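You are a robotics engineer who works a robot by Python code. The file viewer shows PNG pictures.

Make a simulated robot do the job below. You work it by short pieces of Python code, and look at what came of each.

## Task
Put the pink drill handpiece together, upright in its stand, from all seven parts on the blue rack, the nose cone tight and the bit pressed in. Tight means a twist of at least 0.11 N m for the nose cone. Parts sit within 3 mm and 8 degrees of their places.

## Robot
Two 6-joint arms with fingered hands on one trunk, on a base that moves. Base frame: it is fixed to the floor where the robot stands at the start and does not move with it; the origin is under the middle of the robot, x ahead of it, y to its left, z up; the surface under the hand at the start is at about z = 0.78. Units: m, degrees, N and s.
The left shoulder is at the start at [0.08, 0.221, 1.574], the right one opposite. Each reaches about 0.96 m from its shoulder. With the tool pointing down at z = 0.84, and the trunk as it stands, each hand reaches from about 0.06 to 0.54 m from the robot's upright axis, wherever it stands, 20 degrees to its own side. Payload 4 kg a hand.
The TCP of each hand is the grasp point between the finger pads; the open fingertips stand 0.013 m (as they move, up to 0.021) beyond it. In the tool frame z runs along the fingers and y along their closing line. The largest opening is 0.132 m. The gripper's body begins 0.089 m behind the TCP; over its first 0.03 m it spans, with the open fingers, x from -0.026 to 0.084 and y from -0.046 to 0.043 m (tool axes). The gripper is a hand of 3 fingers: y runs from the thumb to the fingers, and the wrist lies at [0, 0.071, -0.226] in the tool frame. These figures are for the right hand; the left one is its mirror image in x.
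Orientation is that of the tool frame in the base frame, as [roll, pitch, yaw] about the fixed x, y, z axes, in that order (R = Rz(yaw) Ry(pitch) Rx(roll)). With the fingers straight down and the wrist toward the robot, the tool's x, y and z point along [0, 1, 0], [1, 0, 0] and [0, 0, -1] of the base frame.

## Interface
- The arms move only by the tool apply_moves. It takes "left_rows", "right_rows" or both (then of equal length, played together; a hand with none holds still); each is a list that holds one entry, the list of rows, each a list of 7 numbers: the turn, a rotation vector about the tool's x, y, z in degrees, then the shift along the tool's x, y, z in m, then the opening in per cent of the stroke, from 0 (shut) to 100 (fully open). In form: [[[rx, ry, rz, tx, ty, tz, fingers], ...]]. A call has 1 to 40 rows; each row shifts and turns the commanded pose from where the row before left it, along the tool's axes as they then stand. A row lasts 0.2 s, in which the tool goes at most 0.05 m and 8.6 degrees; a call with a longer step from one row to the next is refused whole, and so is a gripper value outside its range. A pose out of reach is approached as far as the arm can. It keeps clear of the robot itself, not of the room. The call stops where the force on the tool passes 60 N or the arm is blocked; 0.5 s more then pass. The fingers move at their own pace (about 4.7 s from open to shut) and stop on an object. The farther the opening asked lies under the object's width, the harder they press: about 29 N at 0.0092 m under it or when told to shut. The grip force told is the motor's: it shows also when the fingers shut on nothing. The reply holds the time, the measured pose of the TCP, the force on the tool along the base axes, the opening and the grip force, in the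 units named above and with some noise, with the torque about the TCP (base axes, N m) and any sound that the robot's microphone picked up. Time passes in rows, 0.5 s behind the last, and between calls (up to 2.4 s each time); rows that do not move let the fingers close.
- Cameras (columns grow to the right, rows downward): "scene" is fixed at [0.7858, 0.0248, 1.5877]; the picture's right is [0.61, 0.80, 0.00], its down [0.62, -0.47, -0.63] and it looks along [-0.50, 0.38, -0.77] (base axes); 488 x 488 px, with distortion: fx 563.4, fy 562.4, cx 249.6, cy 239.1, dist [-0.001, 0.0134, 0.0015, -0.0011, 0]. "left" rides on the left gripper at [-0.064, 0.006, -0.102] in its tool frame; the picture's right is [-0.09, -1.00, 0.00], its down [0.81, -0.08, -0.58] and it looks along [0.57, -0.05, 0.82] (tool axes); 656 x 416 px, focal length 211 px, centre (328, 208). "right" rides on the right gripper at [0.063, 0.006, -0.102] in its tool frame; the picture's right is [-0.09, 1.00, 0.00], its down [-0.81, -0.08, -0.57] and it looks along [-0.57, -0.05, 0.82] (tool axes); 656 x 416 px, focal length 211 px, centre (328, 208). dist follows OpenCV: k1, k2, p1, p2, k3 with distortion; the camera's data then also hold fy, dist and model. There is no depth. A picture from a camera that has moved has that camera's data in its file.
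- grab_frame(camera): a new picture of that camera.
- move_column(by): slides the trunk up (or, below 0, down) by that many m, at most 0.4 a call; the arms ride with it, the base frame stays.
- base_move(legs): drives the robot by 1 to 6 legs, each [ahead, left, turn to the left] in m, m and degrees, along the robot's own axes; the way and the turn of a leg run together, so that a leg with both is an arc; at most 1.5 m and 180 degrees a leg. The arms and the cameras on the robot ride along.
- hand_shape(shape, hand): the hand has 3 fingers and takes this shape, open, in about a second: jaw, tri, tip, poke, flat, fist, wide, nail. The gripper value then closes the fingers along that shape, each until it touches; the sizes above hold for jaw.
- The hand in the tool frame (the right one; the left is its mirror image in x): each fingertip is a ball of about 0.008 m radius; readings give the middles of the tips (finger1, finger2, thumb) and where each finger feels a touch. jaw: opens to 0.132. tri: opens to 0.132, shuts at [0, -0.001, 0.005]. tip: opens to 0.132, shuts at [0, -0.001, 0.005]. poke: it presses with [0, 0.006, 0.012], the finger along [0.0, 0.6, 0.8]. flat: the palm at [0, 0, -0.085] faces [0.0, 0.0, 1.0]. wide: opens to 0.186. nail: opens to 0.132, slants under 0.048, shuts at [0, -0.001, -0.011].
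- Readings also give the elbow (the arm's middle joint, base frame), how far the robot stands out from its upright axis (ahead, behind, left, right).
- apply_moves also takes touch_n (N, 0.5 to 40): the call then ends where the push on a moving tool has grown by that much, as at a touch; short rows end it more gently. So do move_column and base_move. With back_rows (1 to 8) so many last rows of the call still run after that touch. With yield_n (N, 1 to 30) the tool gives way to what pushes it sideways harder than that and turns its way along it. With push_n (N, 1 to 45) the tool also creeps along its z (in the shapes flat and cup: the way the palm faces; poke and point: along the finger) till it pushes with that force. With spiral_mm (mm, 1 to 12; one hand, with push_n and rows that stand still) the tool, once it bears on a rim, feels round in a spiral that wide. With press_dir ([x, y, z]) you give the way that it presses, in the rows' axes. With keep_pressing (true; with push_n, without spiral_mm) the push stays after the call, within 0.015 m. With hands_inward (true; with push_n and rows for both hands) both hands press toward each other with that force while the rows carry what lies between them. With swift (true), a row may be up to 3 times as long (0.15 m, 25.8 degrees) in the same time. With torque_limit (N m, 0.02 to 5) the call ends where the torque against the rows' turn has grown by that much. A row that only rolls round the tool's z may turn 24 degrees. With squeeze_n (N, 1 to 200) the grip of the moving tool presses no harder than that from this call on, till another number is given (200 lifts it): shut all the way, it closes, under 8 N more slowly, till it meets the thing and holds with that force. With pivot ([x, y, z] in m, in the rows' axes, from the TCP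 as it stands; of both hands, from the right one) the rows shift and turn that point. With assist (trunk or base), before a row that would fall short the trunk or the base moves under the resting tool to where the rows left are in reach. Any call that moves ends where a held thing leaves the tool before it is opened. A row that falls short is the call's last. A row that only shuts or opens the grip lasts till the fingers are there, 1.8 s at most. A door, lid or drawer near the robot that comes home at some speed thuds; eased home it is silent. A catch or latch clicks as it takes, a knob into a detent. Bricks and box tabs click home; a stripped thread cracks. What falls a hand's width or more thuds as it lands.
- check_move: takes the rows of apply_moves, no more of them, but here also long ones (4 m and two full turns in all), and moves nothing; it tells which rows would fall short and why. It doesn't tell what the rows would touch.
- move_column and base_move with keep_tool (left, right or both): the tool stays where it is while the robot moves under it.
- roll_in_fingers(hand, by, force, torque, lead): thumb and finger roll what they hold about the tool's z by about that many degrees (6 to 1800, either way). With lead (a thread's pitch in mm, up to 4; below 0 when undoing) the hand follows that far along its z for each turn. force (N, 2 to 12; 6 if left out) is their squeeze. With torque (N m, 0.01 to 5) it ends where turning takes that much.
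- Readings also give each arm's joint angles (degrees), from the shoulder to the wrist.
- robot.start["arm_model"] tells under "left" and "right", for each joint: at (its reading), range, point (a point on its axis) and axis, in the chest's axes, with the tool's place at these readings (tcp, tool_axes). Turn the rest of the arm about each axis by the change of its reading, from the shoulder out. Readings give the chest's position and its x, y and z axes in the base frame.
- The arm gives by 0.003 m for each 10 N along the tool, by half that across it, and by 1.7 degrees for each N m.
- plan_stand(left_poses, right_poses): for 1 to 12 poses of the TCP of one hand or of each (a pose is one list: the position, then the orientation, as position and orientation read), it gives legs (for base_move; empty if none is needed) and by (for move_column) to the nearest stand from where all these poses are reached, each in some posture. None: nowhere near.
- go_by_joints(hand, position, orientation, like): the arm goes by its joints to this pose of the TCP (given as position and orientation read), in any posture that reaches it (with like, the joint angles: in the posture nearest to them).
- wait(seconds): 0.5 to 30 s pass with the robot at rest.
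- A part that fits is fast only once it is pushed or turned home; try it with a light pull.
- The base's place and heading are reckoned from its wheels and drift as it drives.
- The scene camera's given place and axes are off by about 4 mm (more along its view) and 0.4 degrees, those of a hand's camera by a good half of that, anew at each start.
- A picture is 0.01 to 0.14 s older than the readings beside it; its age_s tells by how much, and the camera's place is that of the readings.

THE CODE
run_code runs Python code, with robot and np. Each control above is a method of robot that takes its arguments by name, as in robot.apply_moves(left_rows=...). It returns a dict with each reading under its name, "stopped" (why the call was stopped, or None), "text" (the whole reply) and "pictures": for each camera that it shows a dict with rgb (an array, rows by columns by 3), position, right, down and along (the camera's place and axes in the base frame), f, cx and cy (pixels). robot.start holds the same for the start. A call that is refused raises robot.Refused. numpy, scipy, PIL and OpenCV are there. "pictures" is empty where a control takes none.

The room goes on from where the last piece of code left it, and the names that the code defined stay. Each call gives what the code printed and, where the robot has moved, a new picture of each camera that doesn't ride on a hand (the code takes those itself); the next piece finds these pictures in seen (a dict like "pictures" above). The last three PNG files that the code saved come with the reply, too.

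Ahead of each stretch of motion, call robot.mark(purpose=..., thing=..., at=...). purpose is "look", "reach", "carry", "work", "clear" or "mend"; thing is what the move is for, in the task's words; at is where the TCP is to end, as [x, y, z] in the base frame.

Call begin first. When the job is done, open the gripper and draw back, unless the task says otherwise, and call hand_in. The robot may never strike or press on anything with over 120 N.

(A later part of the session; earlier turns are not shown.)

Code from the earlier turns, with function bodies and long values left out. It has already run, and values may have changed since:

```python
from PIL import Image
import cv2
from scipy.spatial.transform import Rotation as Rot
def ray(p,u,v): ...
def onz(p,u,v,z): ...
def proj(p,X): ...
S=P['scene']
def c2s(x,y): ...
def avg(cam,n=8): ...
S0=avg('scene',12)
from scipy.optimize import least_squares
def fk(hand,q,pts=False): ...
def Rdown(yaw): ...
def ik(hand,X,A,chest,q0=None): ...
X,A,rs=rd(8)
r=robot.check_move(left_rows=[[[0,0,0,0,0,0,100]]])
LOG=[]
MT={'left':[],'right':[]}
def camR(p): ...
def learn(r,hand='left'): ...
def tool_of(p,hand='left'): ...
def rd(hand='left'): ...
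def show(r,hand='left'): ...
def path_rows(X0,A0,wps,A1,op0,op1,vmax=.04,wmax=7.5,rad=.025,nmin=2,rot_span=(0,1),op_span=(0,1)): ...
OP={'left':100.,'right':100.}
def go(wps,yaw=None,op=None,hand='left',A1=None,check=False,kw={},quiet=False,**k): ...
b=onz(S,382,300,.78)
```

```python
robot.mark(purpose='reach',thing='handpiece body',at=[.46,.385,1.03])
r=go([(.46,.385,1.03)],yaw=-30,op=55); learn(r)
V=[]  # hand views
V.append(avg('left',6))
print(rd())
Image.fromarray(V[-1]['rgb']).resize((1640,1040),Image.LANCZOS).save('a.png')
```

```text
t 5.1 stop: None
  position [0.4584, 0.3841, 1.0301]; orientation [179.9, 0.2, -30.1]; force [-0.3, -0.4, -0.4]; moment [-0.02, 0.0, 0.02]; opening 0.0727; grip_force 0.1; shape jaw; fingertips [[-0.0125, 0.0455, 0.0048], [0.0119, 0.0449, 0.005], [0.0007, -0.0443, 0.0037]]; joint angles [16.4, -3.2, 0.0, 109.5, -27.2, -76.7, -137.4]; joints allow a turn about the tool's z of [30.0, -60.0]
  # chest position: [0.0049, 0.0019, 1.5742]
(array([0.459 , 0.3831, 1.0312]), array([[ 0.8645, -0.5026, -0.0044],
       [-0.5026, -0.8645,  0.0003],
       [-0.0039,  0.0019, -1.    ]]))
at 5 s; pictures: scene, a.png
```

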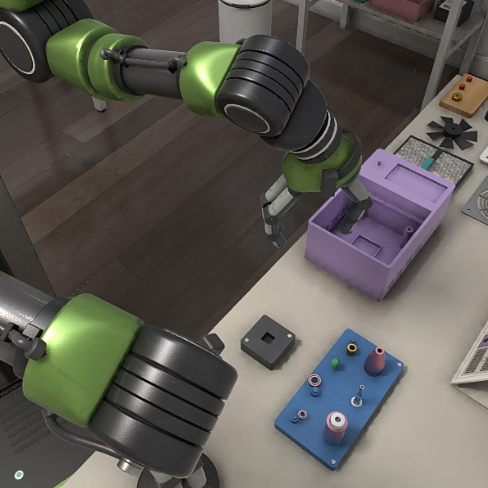

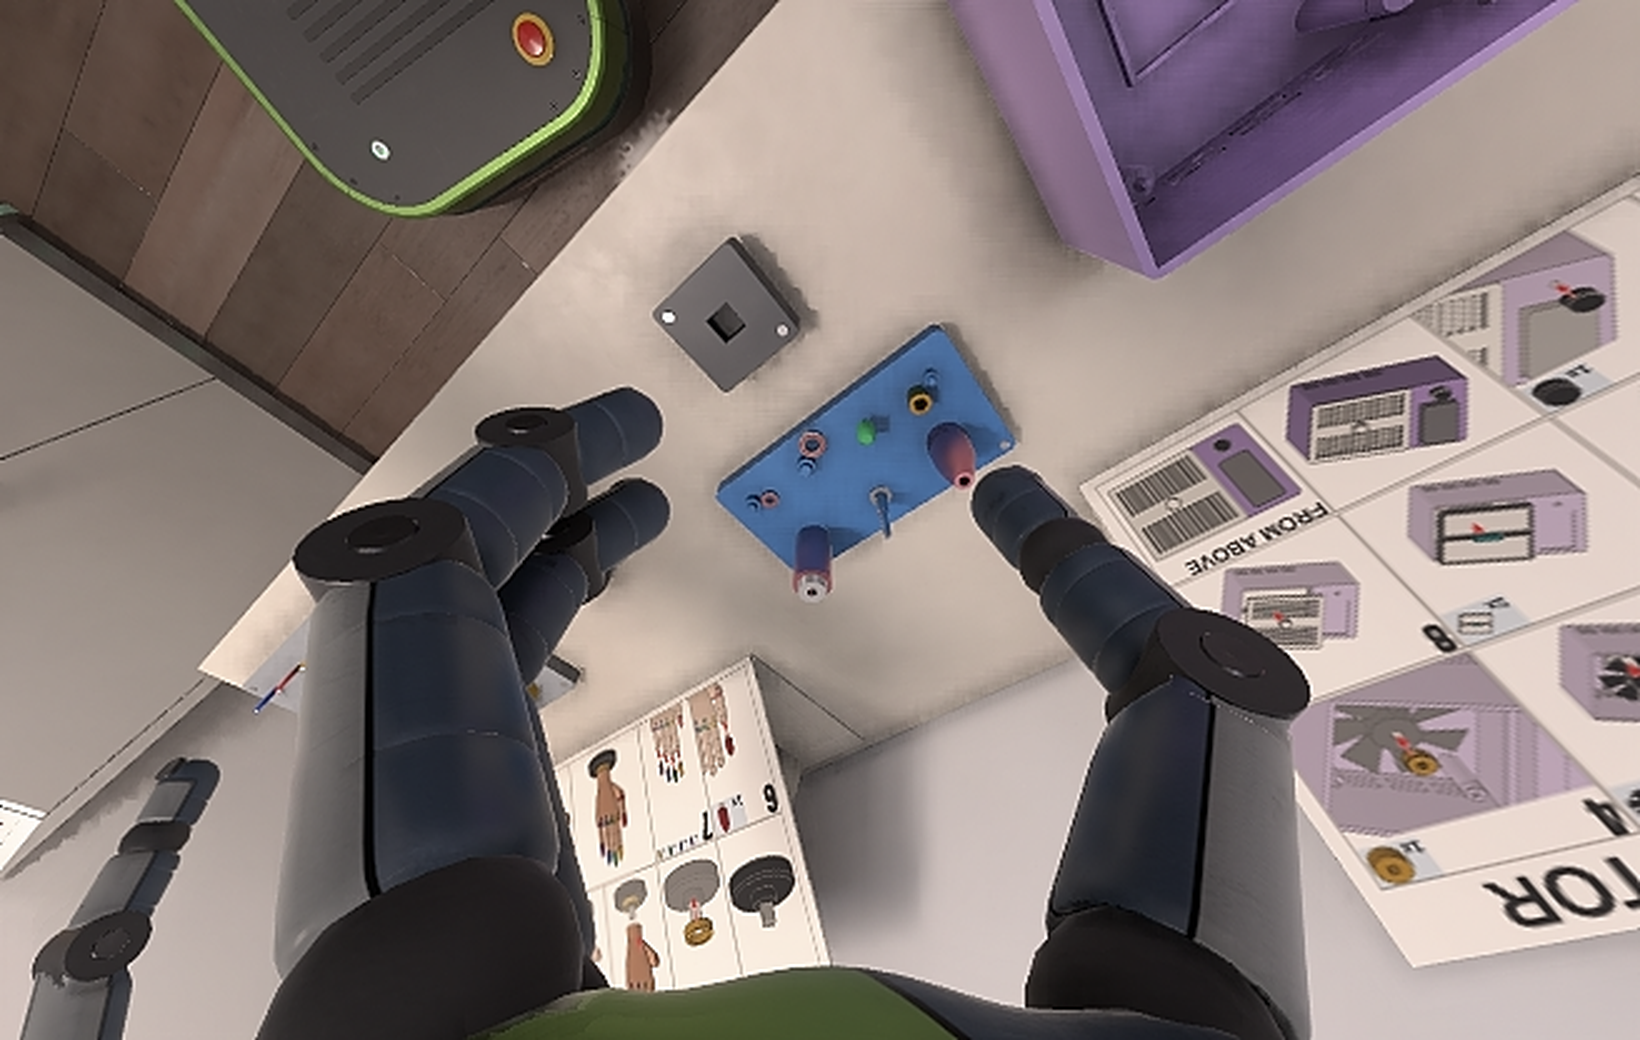

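```python
robot.mark(purpose='reach',thing='handpiece body',at=[.46,.385,.93])
r=robot.move_column(by=-0.1); show(r); learn(r)
print(r['right_position'],r['right_force'])
V.append(avg('left',8))
print(rd())
for t,Rm in MT['left']: print(-Rm.T@t)
def crop(p,x0,y0,x1,y1,s,name=None,marks=None,grid=10,gain=1):
    im=Image.fromarray(np.clip(p['rgb'][y0:y1,x0:x1].astype(float)*gain,0,255).astype(np.uint8)).resize(((x1-x0)*s,(y1-y0)*s),Image.BICUBIC)
    a=np.array(im)
    if grid:
        for x in range((x0//grid+1)*grid,x1,grid):
            X=int((x-x0+.5)*s); cv2.line(a,(X,0),(X,8),(255,255,0),1); cv2.putText(a,str(x),(X-12,20),0,.4,(255,255,0),1)
        for y in range((y0//grid+1)*grid,y1,grid):
            Y=int((y-y0+.5)*s); cv2.line(a,(0,Y),(8,Y),(255,255,0),1); cv2.putText(a,str(y),(10,Y+4),0,.4,(255,255,0),1)
    for m in (marks or []):
        col=(0,255,0)
        if isinstance(m,tuple): m,col=m
        m=np.atleast_2d(m); q=((m-[x0,y0]+.5)*s-.5)
        if len(q)==1: cv2.drawMarker(a,tuple(int(round(v)) for v in q[0]),col,cv2.MARKER_CROSS,9,1)
        else: cv2.polylines(a,[np.round(q*16).astype(np.int32)],False,col,1,cv2.LINE_AA,4)
    if name: Image.fromarray(a).save(name)
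    return a
Image.fromarray(V[-1]['rgb']).resize((1640,1040),Image.LANCZOS).save('a.png')
crop(V[-1],270,150,440,300,8,'b.png');
```

```text
t 6.8 stop: None
  position [0.4588, 0.3837, 0.9296]; orientation [179.9, 0.2, -30.1]; force [-0.1, 0.3, 0.1]; moment [0.03, 0.01, 0.0]; opening 0.0727; grip_force 0.0; shape jaw; fingertips [[-0.0125, 0.0455, 0.0048], [0.0119, 0.0449, 0.005], [0.0007, -0.0443, 0.0037]]; joint angles [16.4, -3.1, 0.0, 109.7, -27.1, -76.8, -137.5]
  # chest position: [0.0049, 0.0015, 1.4741]
[0.5622, 0.0774, 0.9182] [-0.1, 0.1, 0.1]
(array([0.4581, 0.3835, 0.9303]), array([[ 0.8649, -0.5019, -0.0045],
       [-0.5019, -0.8649,  0.0006],
       [-0.0042,  0.0018, -1.    ]]))
[-0.0642  0.005  -0.1012]
[-0.062   0.006  -0.1034]
[-0.0629  0.0066 -0.1038]
at 7 s; pictures: scene, a.png, b.png
```

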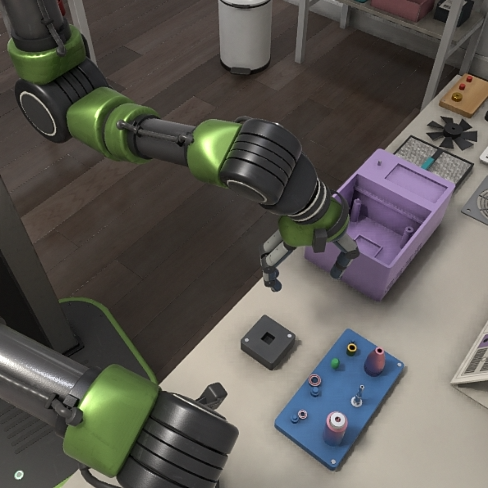

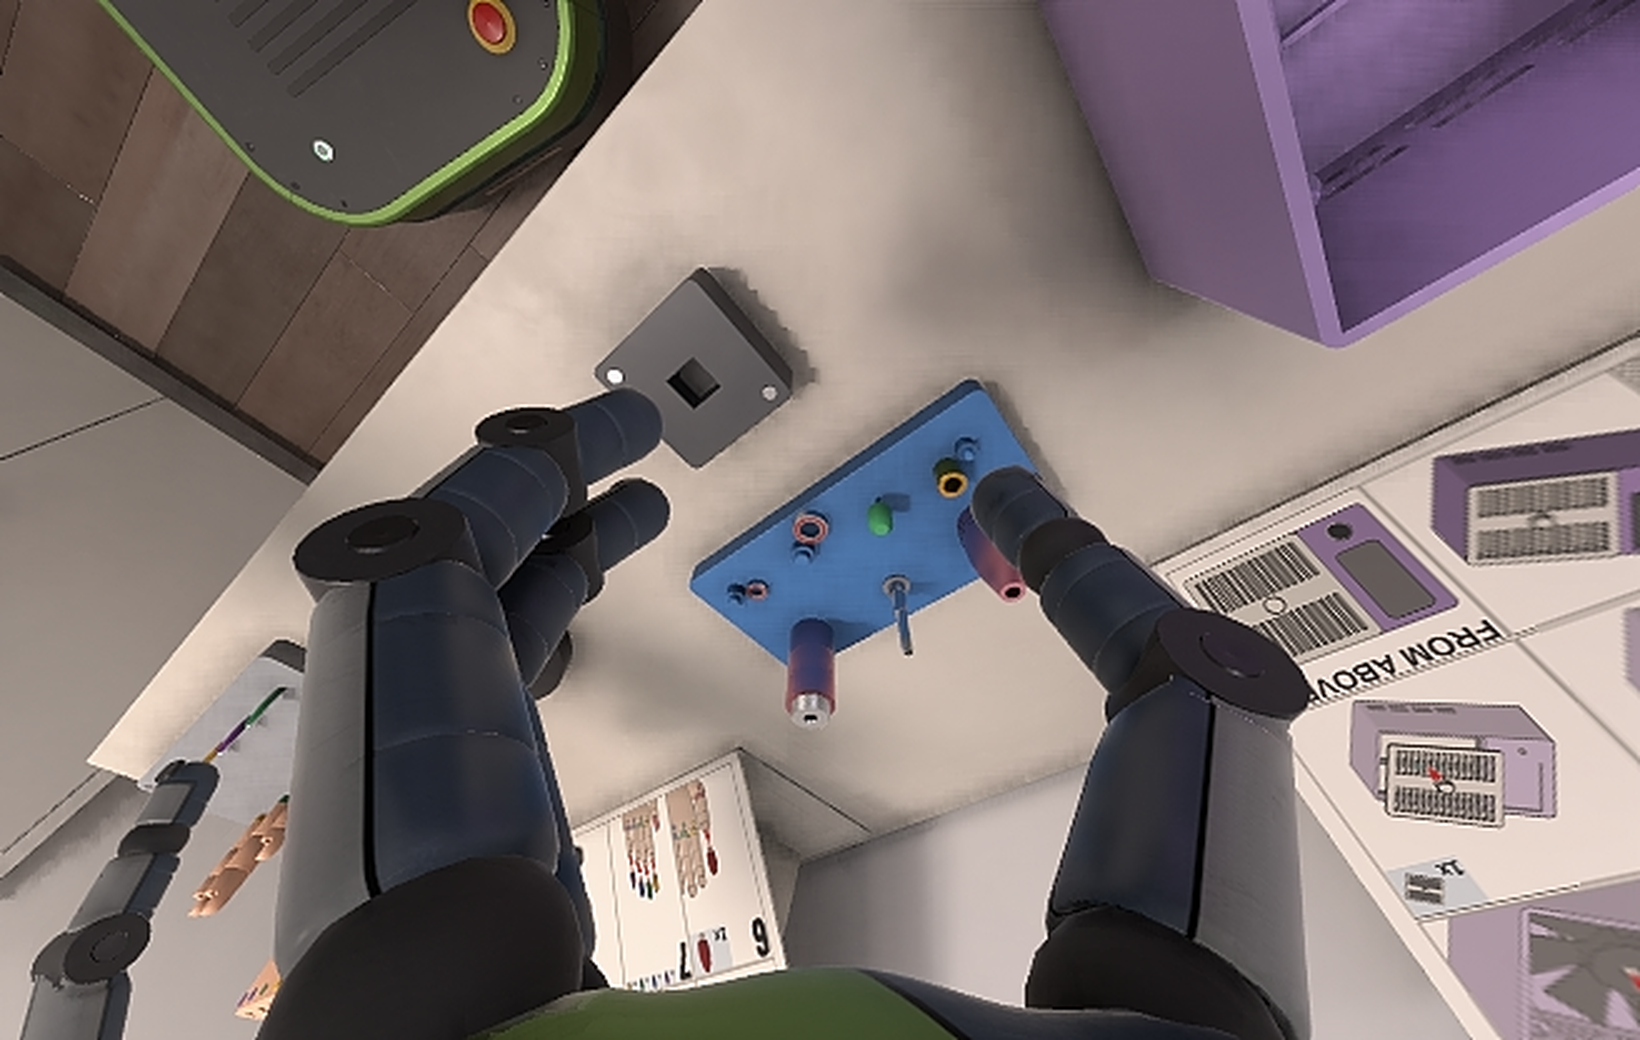

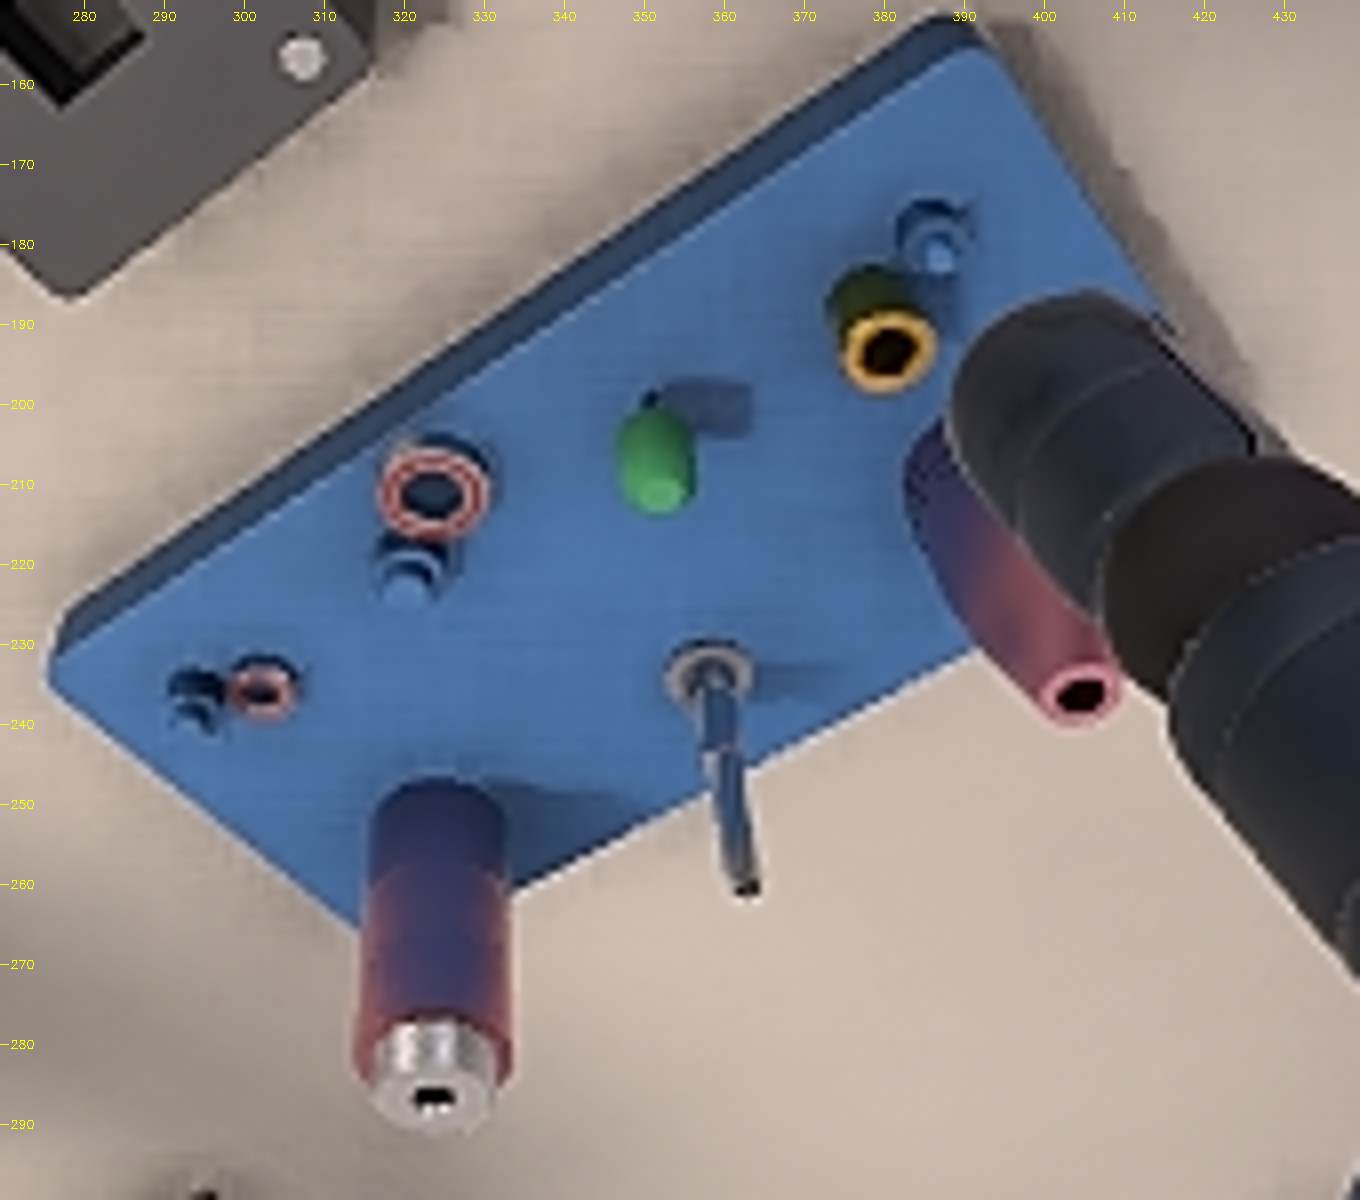

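```python
robot.mark(purpose='reach',thing='handpiece body',at=[.565,.328,.91])
r=go([(.565,.328,.91)],yaw=-30,op=55); learn(r)
V.append(avg('left',8))
print(rd())
for t,Rm in MT['left']: print(-Rm.T@t)
crop(V[-1],240,70,460,280,6,'a.png');
crop(V[0],250,85,420,250,8,'b.png');
crop(S0,232,305,412,478,8,'c.png');
```

```text
t 8.5 stop: None
  position [0.5641, 0.3297, 0.9105]; orientation [-179.8, 0.0, -30.1]; force [0.5, 0.9, 0.0]; moment [0.02, -0.01, 0.02]; opening 0.0727; grip_force 0.0; shape jaw; fingertips [[-0.0125, 0.0455, 0.0048], [0.0119, 0.0449, 0.005], [0.0007, -0.0443, 0.0037]]; joint angles [5.7, 10.5, 0.0, 90.2, -32.6, -76.5, -124.9]; joints allow a turn about the tool's z of [40.0, -70.0]
  # chest position: [0.0048, 0.0013, 1.4744]
(array([0.5655, 0.3285, 0.9096]), array([[ 0.8656, -0.5007,  0.0029],
       [-0.5007, -0.8656,  0.0031],
       [ 0.001 , -0.0042, -1.    ]]))
[-0.0642  0.005  -0.1012]
[-0.062   0.006  -0.1034]
[-0.0629  0.0066 -0.1038]
[-0.0604  0.0068 -0.1019]
at 9 s; pictures: scene, a.png, b.png, c.png
```

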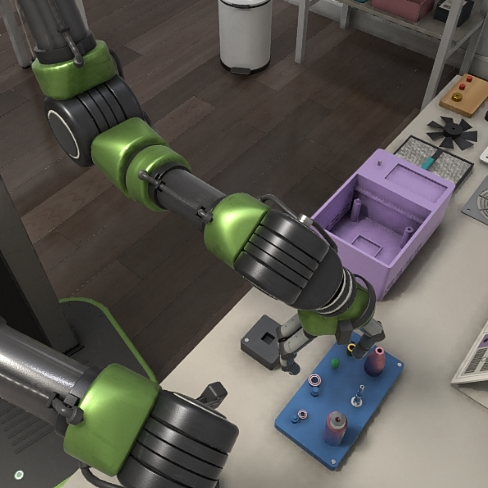

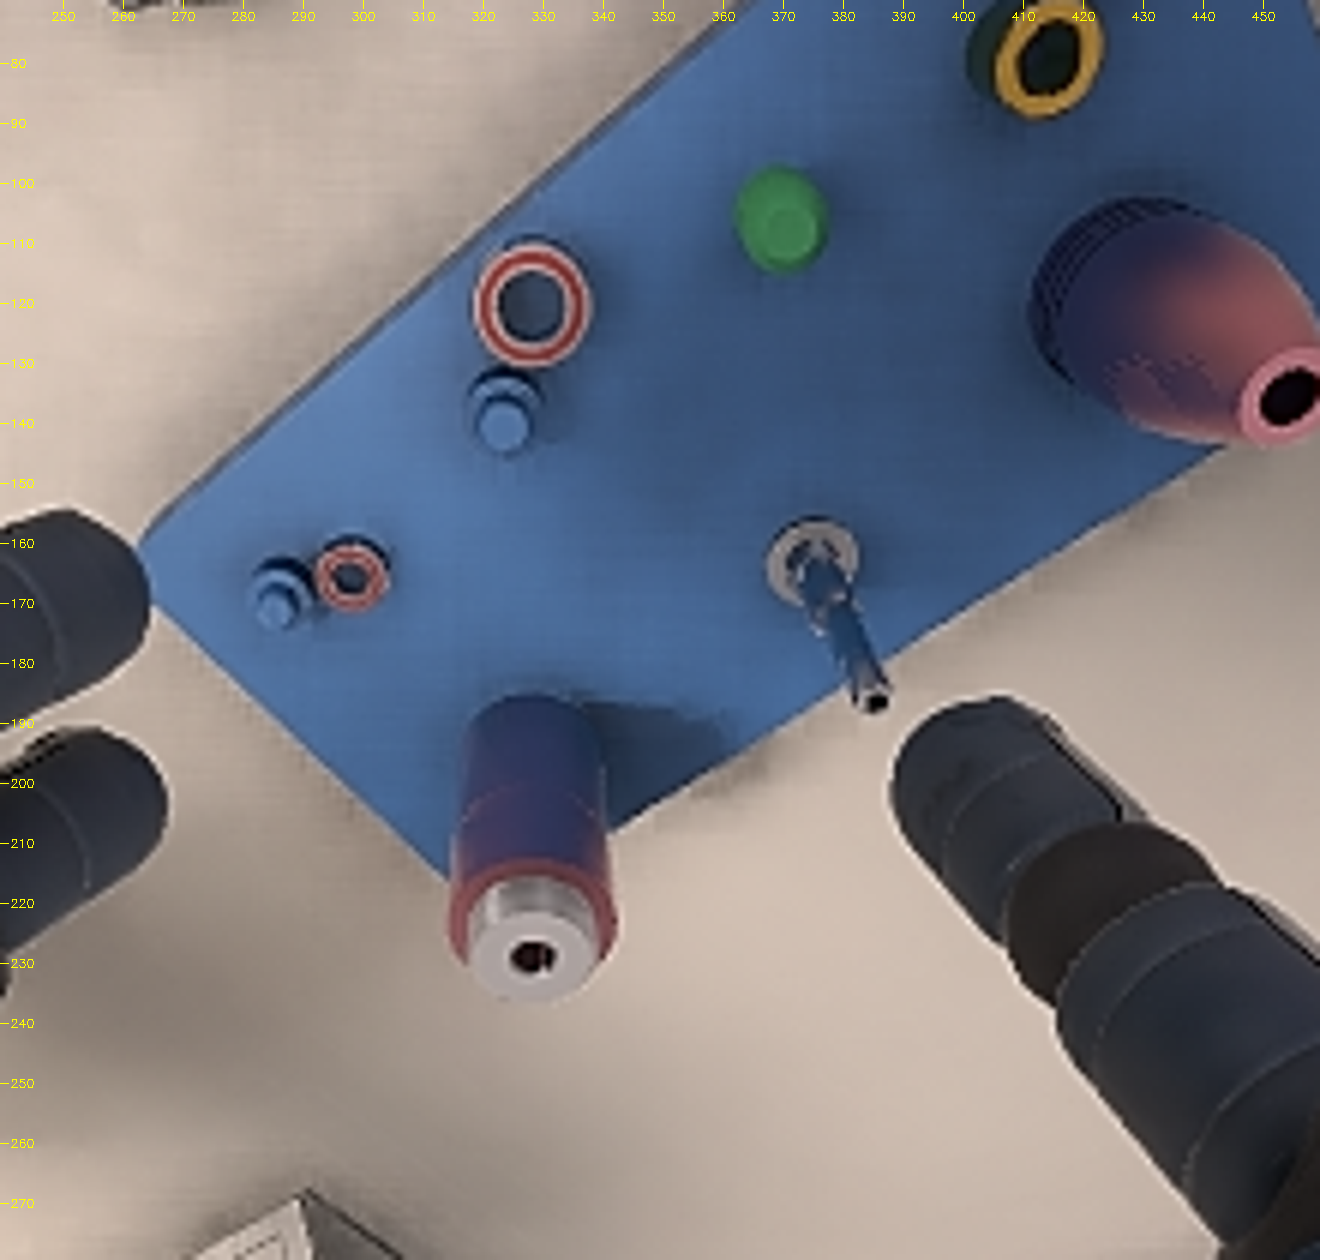

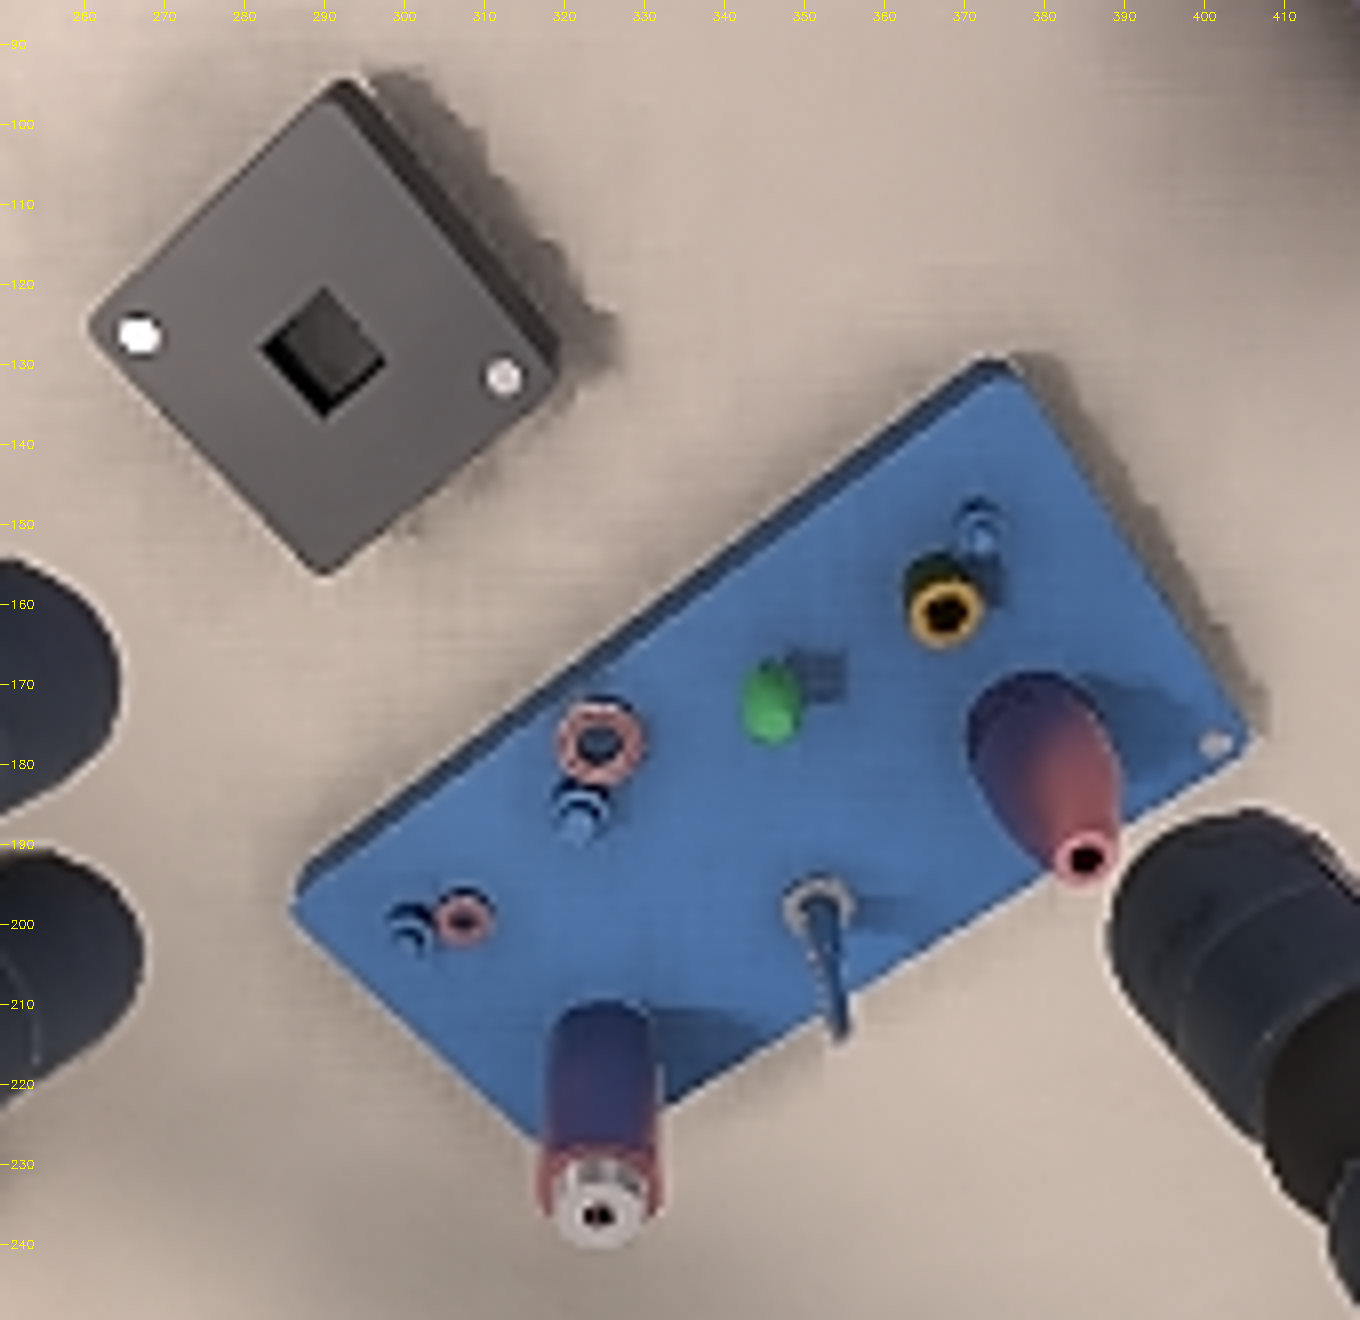

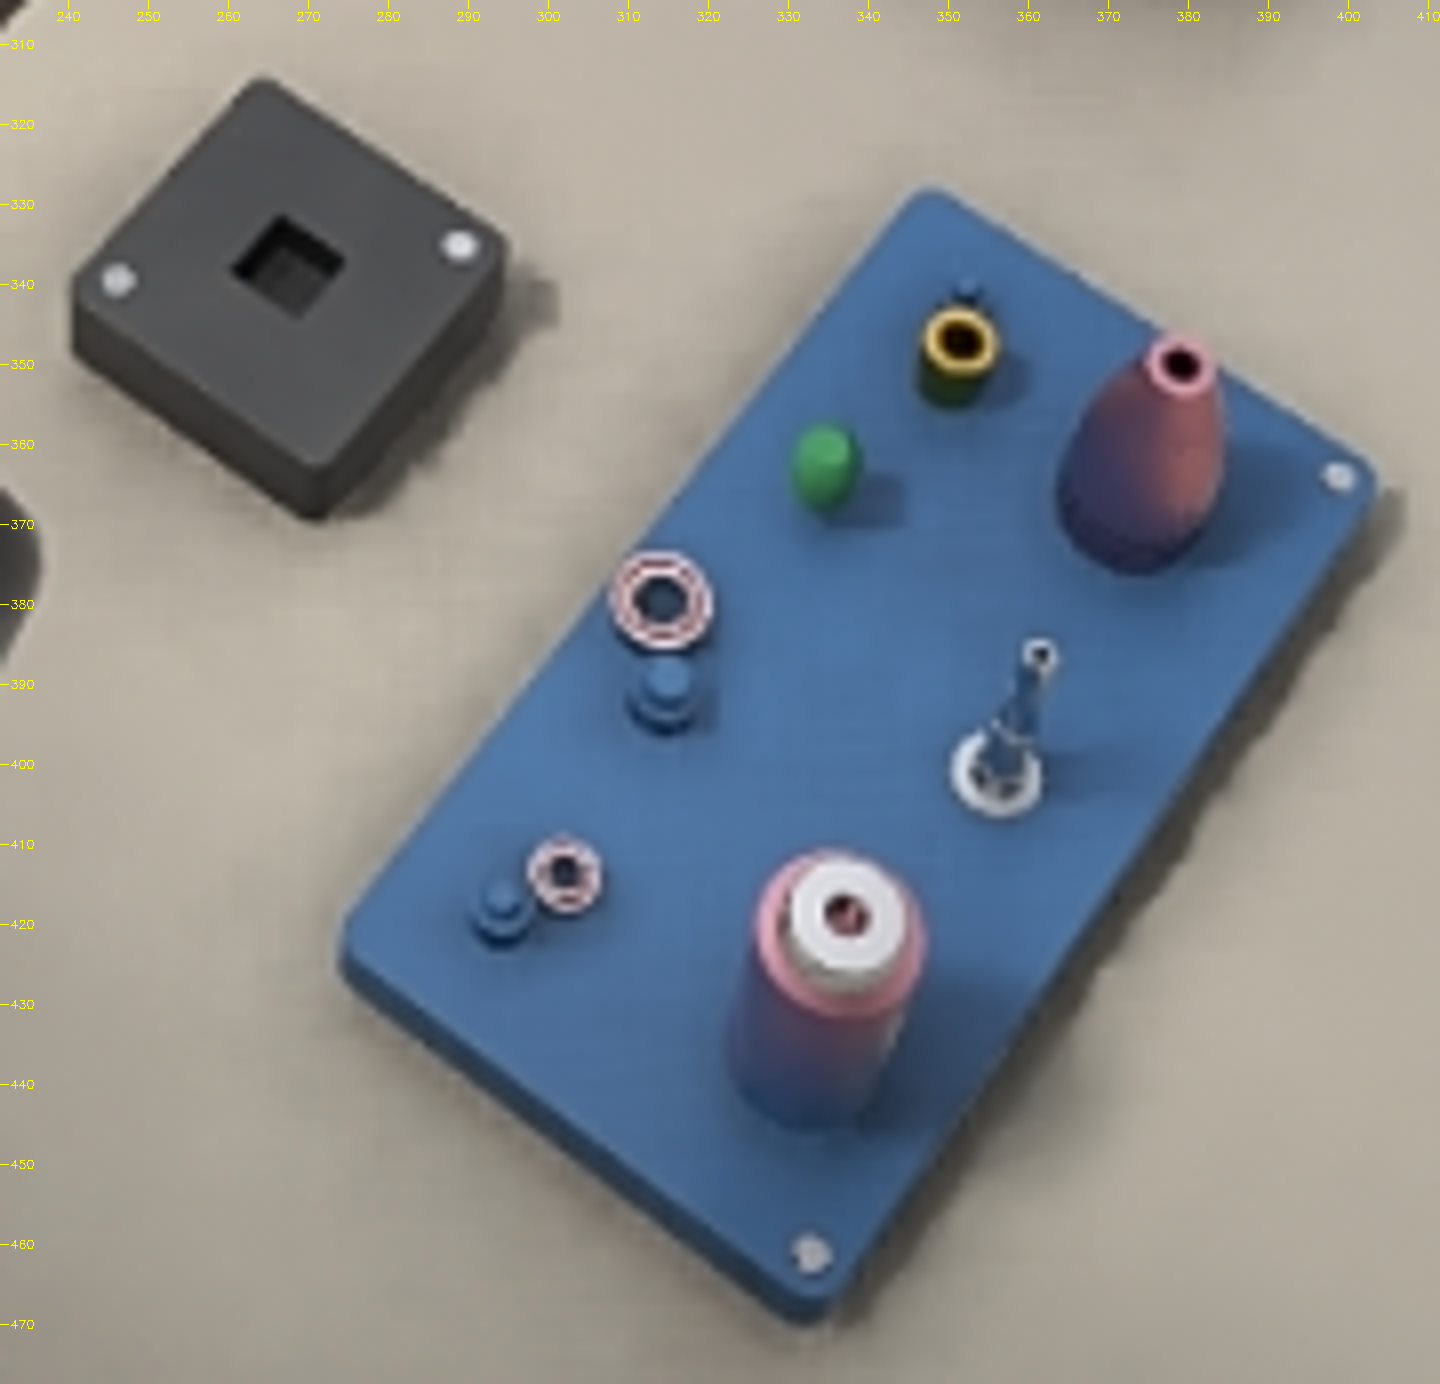

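```python
def cv_(x0,y0,s,d): return {k:np.array([x0+(v[0]+.5)/s-.5,y0+(v[1]+.5)/s-.5]) for k,v in d.items()}
OBS={}
OBS[0]=cv_(250,85,8,dict(sA=(139,334),sB=(504,376),h1=(324,287),h2=(387,361),h3=(324,417),h4=(261,347),sleeve=(945,613),bb=(600,743),bs=(464,921),cone=(1086,858),body=(599,1214),rs1=(1215,743),bit=(775,728),flange=(820,908),spin=(842,1038),pegb=(579,826),pegsl=(982,538)))
OBS[1]=cv_(270,150,8,dict(sB=(303,58),h2=(146,40),h3=(62,108),sleeve=(888,351),bb=(433,494),bs=(263,692),cone=(1080,694),body=(434,1097),bit=(661,494),flange=(709,677),spin=(747,887),pegb=(407,594),pegsl=(940,258)))
OBS[2]=cv_(240,70,6,dict(sleeve=(1049,57),bb=(532,306),bs=(352,577),cone=(1290,396),body=(533,956),bit=(790,234),flange=(813,564),spin=(875,700),pegb=(505,427),pegs=(275,612)))
OBS['s']=cv_(232,305,8,dict(sA=(118,279),sB=(459,244),sleeve=(961,341),bb=(661,600),bs=(565,875),cone=(1181,364),body=(847,914),bit=(832,446),flange=(997,772),spin=(1040,656),rs1=(1338,475),h1=(282,214),h2=(346,262),h3=(296,318),h4=(230,268),pegb=(671,679),pegs=(504,892),pegsl=(968,291)))
def corr(p,rv,dp=None):
    q=dict(p); C=camR(p)@Rot.from_rotvec(rv).as_matrix()
    q['right'],q['down'],q['along']=C.T
    if dp is not None: q['position']=p['position']+dp
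    return q
def tri(rays):
    M=np.zeros((3,3));b=np.zeros(3)
    for o,d in rays:
        Q=np.eye(3)-np.outer(d,d);M+=Q;b+=Q@o
    return np.linalg.solve(M,b)
def bundle(verbose=True):
    global HRV,SRV,SDP,PT
    cams={k:(S0 if str(k).startswith('s') else V[k]) for k in OBS}
    names=sorted({n for o in OBS.values() for n in o if sum(n in q for q in OBS.values())>1})
    X0=np.array([tri([ray(cams[k],*OBS[k][n]) for k in OBS if n in OBS[k]]) for n in names])
    def res(x,lab=False):
        out=[];L=[]
        for k in OBS:
            c=corr(cams[k],x[3:6],x[6:9]) if str(k).startswith('s') else corr(cams[k],x[:3])
            for n,uv in OBS[k].items():
                if n in names:
                    i=names.index(n); out.append((proj(c,x[9+3*i:12+3*i])-uv)/.25); L.append((k,n))
        if lab: return L,np.array(out)*.25
        return np.r_[np.ravel(out),x[:3]/.005,x[3:6]/.007,x[6:9]/.005]
    s=least_squares(res,np.r_[np.zeros(9),X0.ravel()],x_scale=.001)
    HRV,SRV,SDP=s.x[:3],s.x[3:6],s.x[6:9]
    PT={n:s.x[9+3*i:12+3*i] for i,n in enumerate(names)}
    L,e=res(s.x,True)
    print('rms',np.sqrt((e**2).mean()),np.degrees(HRV),np.degrees(SRV),SDP)
    for k in OBS: print(k,'mean res',np.mean([ee for l,ee in zip(L,e) if l[0]==k],0))
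    for l,ee in zip(L,e):
        if np.abs(ee).max()>.5: print('  out',l,ee)
    if verbose:
        for n in names: print(n,PT[n])
bundle()
def H(p): return corr(p,HRV)
def SC(p): return corr(p,SRV,SDP)
```

```text
rms 0.09763578926536126 [-0.1624  0.3433 -0.6548] [ 0.0719  0.1443 -0.1659] [0.0044 0.0033 0.003 ]
0 mean res [-0.013  -0.0027]
1 mean res [0.0468 0.0044]
2 mean res [-0.0328 -0.0028]
s mean res [ 0.0002 -0.0005]
bb [0.5524 0.3351 0.801 ]
bit [0.5544 0.3736 0.8206]
body [0.6307 0.3002 0.8586]
bs [0.5818 0.2865 0.7997]
cone [0.5904 0.4221 0.8517]
flange [0.6144 0.3634 0.7973]
h1 [0.4454 0.3284 0.8041]
h2 [0.4619 0.3322 0.8041]
h3 [0.4658 0.3162 0.8047]
h4 [0.4495 0.3124 0.8054]
pegb [0.5666 0.3239 0.8063]
pegs [0.5795 0.2732 0.8072]
pegsl [0.5409 0.4252 0.8048]
rs1 [0.6104 0.4587 0.7959]
sA [0.4382 0.2931 0.8059]
sB [0.4729 0.3517 0.8059]
sleeve [0.5498 0.4134 0.8109]
spin [0.6146 0.3634 0.8475]
at 9 s; pictures: none, as the robot has not moved
```

```python
RM=Rot.from_matrix(np.array([m[1] for m in MT['left']])).mean().as_matrix()
CT=np.array([-.0635,.006,-.102])   # given camera place in tool frame
def tool_of(p,hand='left'):
    C=camR(p); A=C@RM
    return p['position']-A@CT, A
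def circ(c,r,n=48,A=np.eye(3)):
    t=np.linspace(0,2*np.pi,n); return np.array(c)+r*(np.outer(np.cos(t),A[:,0])+np.outer(np.sin(t),A[:,1]))
def ball(p,c,r):
    d=c-p['position'];D=np.linalg.norm(d);d/=D
    a=np.cross(d,[0,0,1.]);a/=np.linalg.norm(a);b=np.cross(d,a)
    return proj(p,circ(c-d*r*r/D,r*np.sqrt(1-r*r/D/D),A=np.array([a,b,d]).T))
p=H(V[2]);X,A=tool_of(V[2]);print(X)
tips=np.array([[-.012,.0445,.005],[.012,.0445,.005],[0,-.045,.004]])
crop(p,215,140,450,260,6,'a.png',[ball(p,X+A@t,.008) for t in tips],gain=1.6)
def rings(p,c,zr): return [proj(p,circ([c[0],c[1],z],r)) for z,r in zr]
MOD=dict(body=[(.795,.014),(.8485,.014),(.8586,.0105),(.8586,.0037)],bb=[(.795,.0095),(.801,.0095),(.801,.005)],bs=[(.795,.007),(.8,.007),(.8,.0036)],
 sleeve=[(.795,.007),(.811,.007),(.811,.0048)],cone=[(.795,.015),(.8517,.006),(.8517,.0037)],spin=[(.7973,.008),(.817,.004),(.8475,.003)],bit=[(.8206,.0035),(.805,.006)])
crop(p,270,55,470,245,7,'b.png',sum([rings(p,PT[k],v) for k,v in MOD.items()],[]))
p=H(V[1]);crop(p,280,170,420,300,10,'c.png',sum([rings(p,PT[k],v) for k,v in MOD.items()],[]));
```

```text
[0.5666 0.3275 0.9105]
at 9 s; pictures: a.png, b.png, c.png
```

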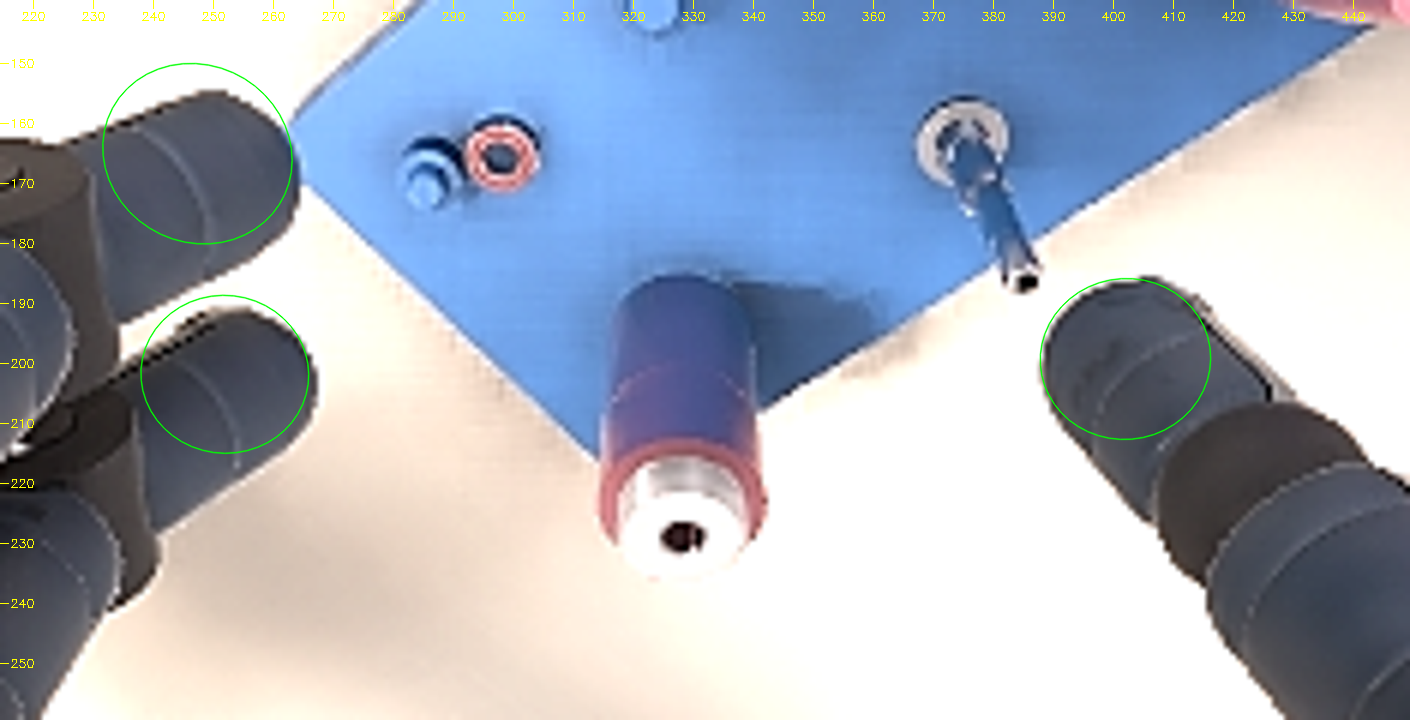

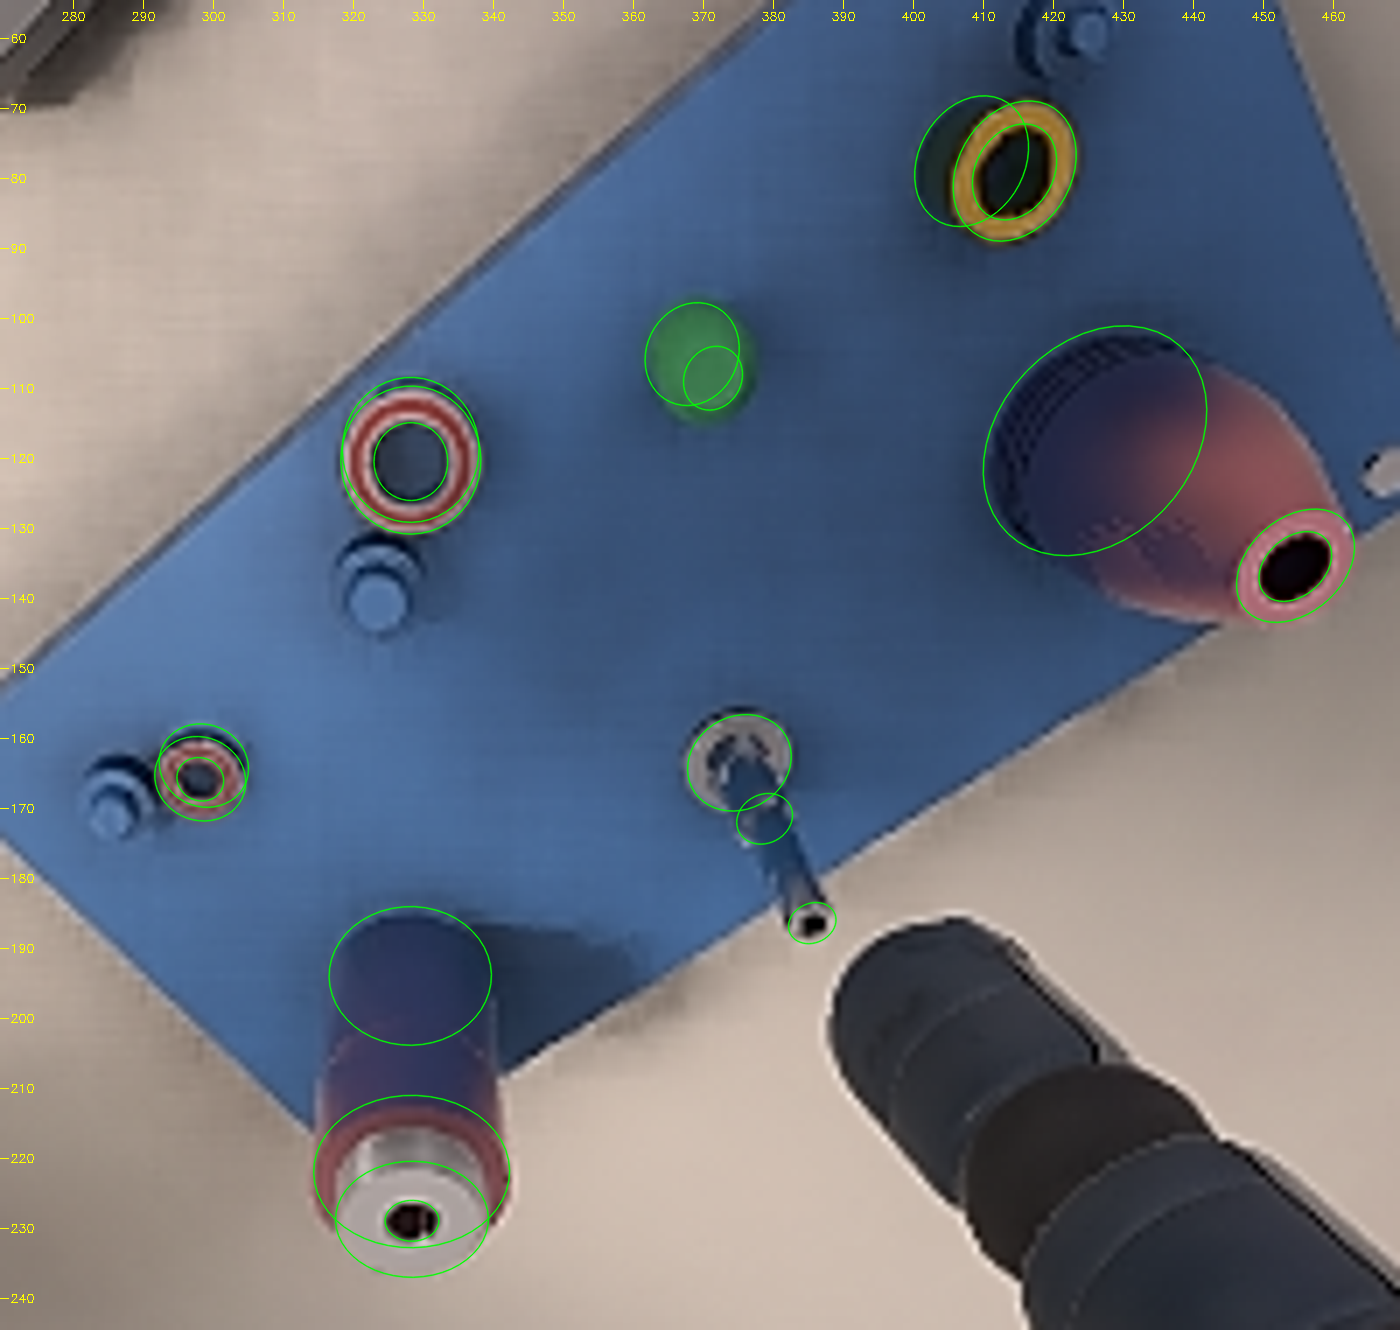

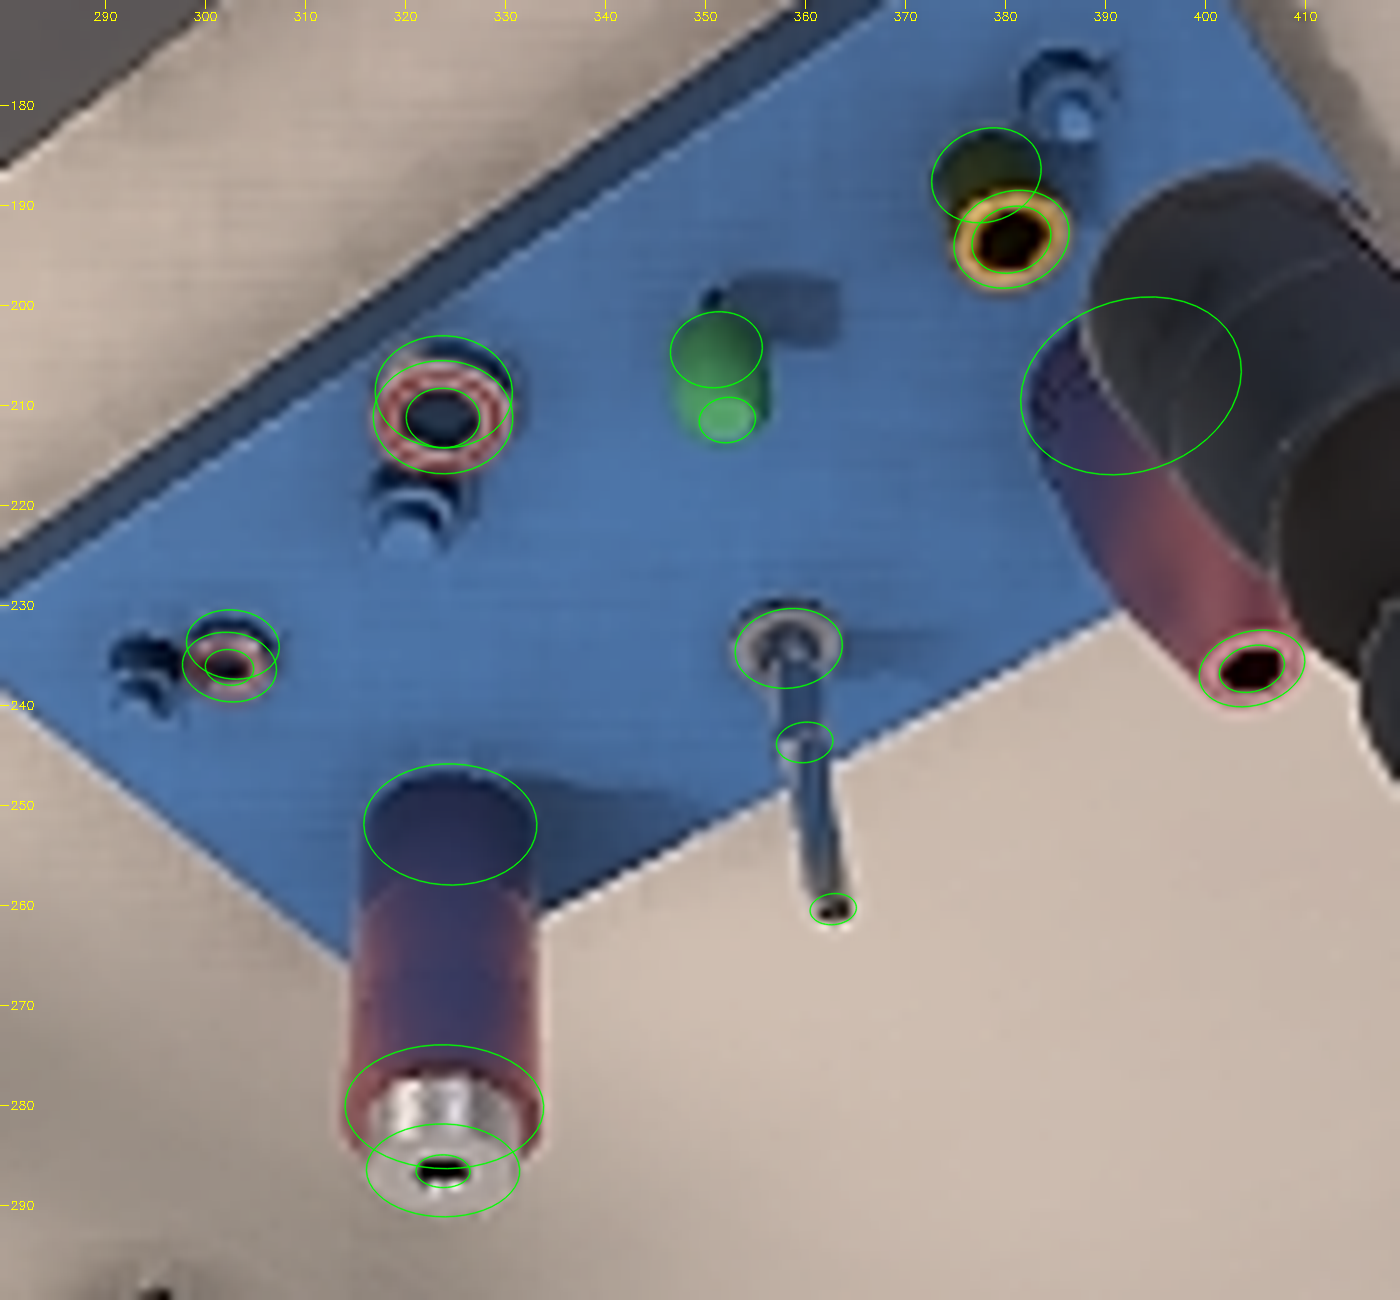

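```python
CT=np.array([-.0635,.0065,-.102])
A=Rdown(-30); g=PT['body']-.0013*A[:,1]
robot.mark(purpose='reach',thing='handpiece body',at=[g[0],g[1],.843])
r=go([(g[0]-.004,g[1]+.002,.895),(g[0],g[1],.868)],yaw=-30,op=38,vmax=.025); learn(r)
V.append(avg('left',8))
X,A=rd();print(X,g)
print(-MT['left'][-1][1].T@MT['left'][-1][0])
p=H(V[-1])
MOD['body']=[(.7955,.014),(.851,.014),(.8586,.0105),(.8586,.0036)]
tips=np.array(r['left_fingertips'])
crop(p,240,110,420,250,8,'a.png',rings(p,PT['body'],MOD['body'])+[ball(p,X+A@t,.008) for t in tips])
Image.fromarray(V[-1]['rgb']).resize((1640,1040),Image.LANCZOS).save('b.png')
```

```text
t 10.4 stop: None
  position [0.6304, 0.3023, 0.8679]; orientation [-179.8, 0.0, -30.1]; force [1.1, -0.1, 0.0]; moment [0.05, -0.02, 0.01]; opening 0.0512; grip_force 0.1; shape jaw; fingertips [[-0.0115, 0.0328, 0.0047], [0.0119, 0.0332, 0.0047], [0.0, -0.0337, 0.0045]]; joint angles [2.1, 20.9, 0.0, 68.5, -35.8, -69.2, -115.2]; joints allow a turn about the tool's z of [40.0, -90.0]
  # chest position: [0.0054, 0.0012, 1.4744]
[0.6307 0.3018 0.8681] [0.6313 0.3013 0.8586]
[-0.0634  0.0069 -0.1019]
at 10 s; pictures: scene, a.png, b.png
```

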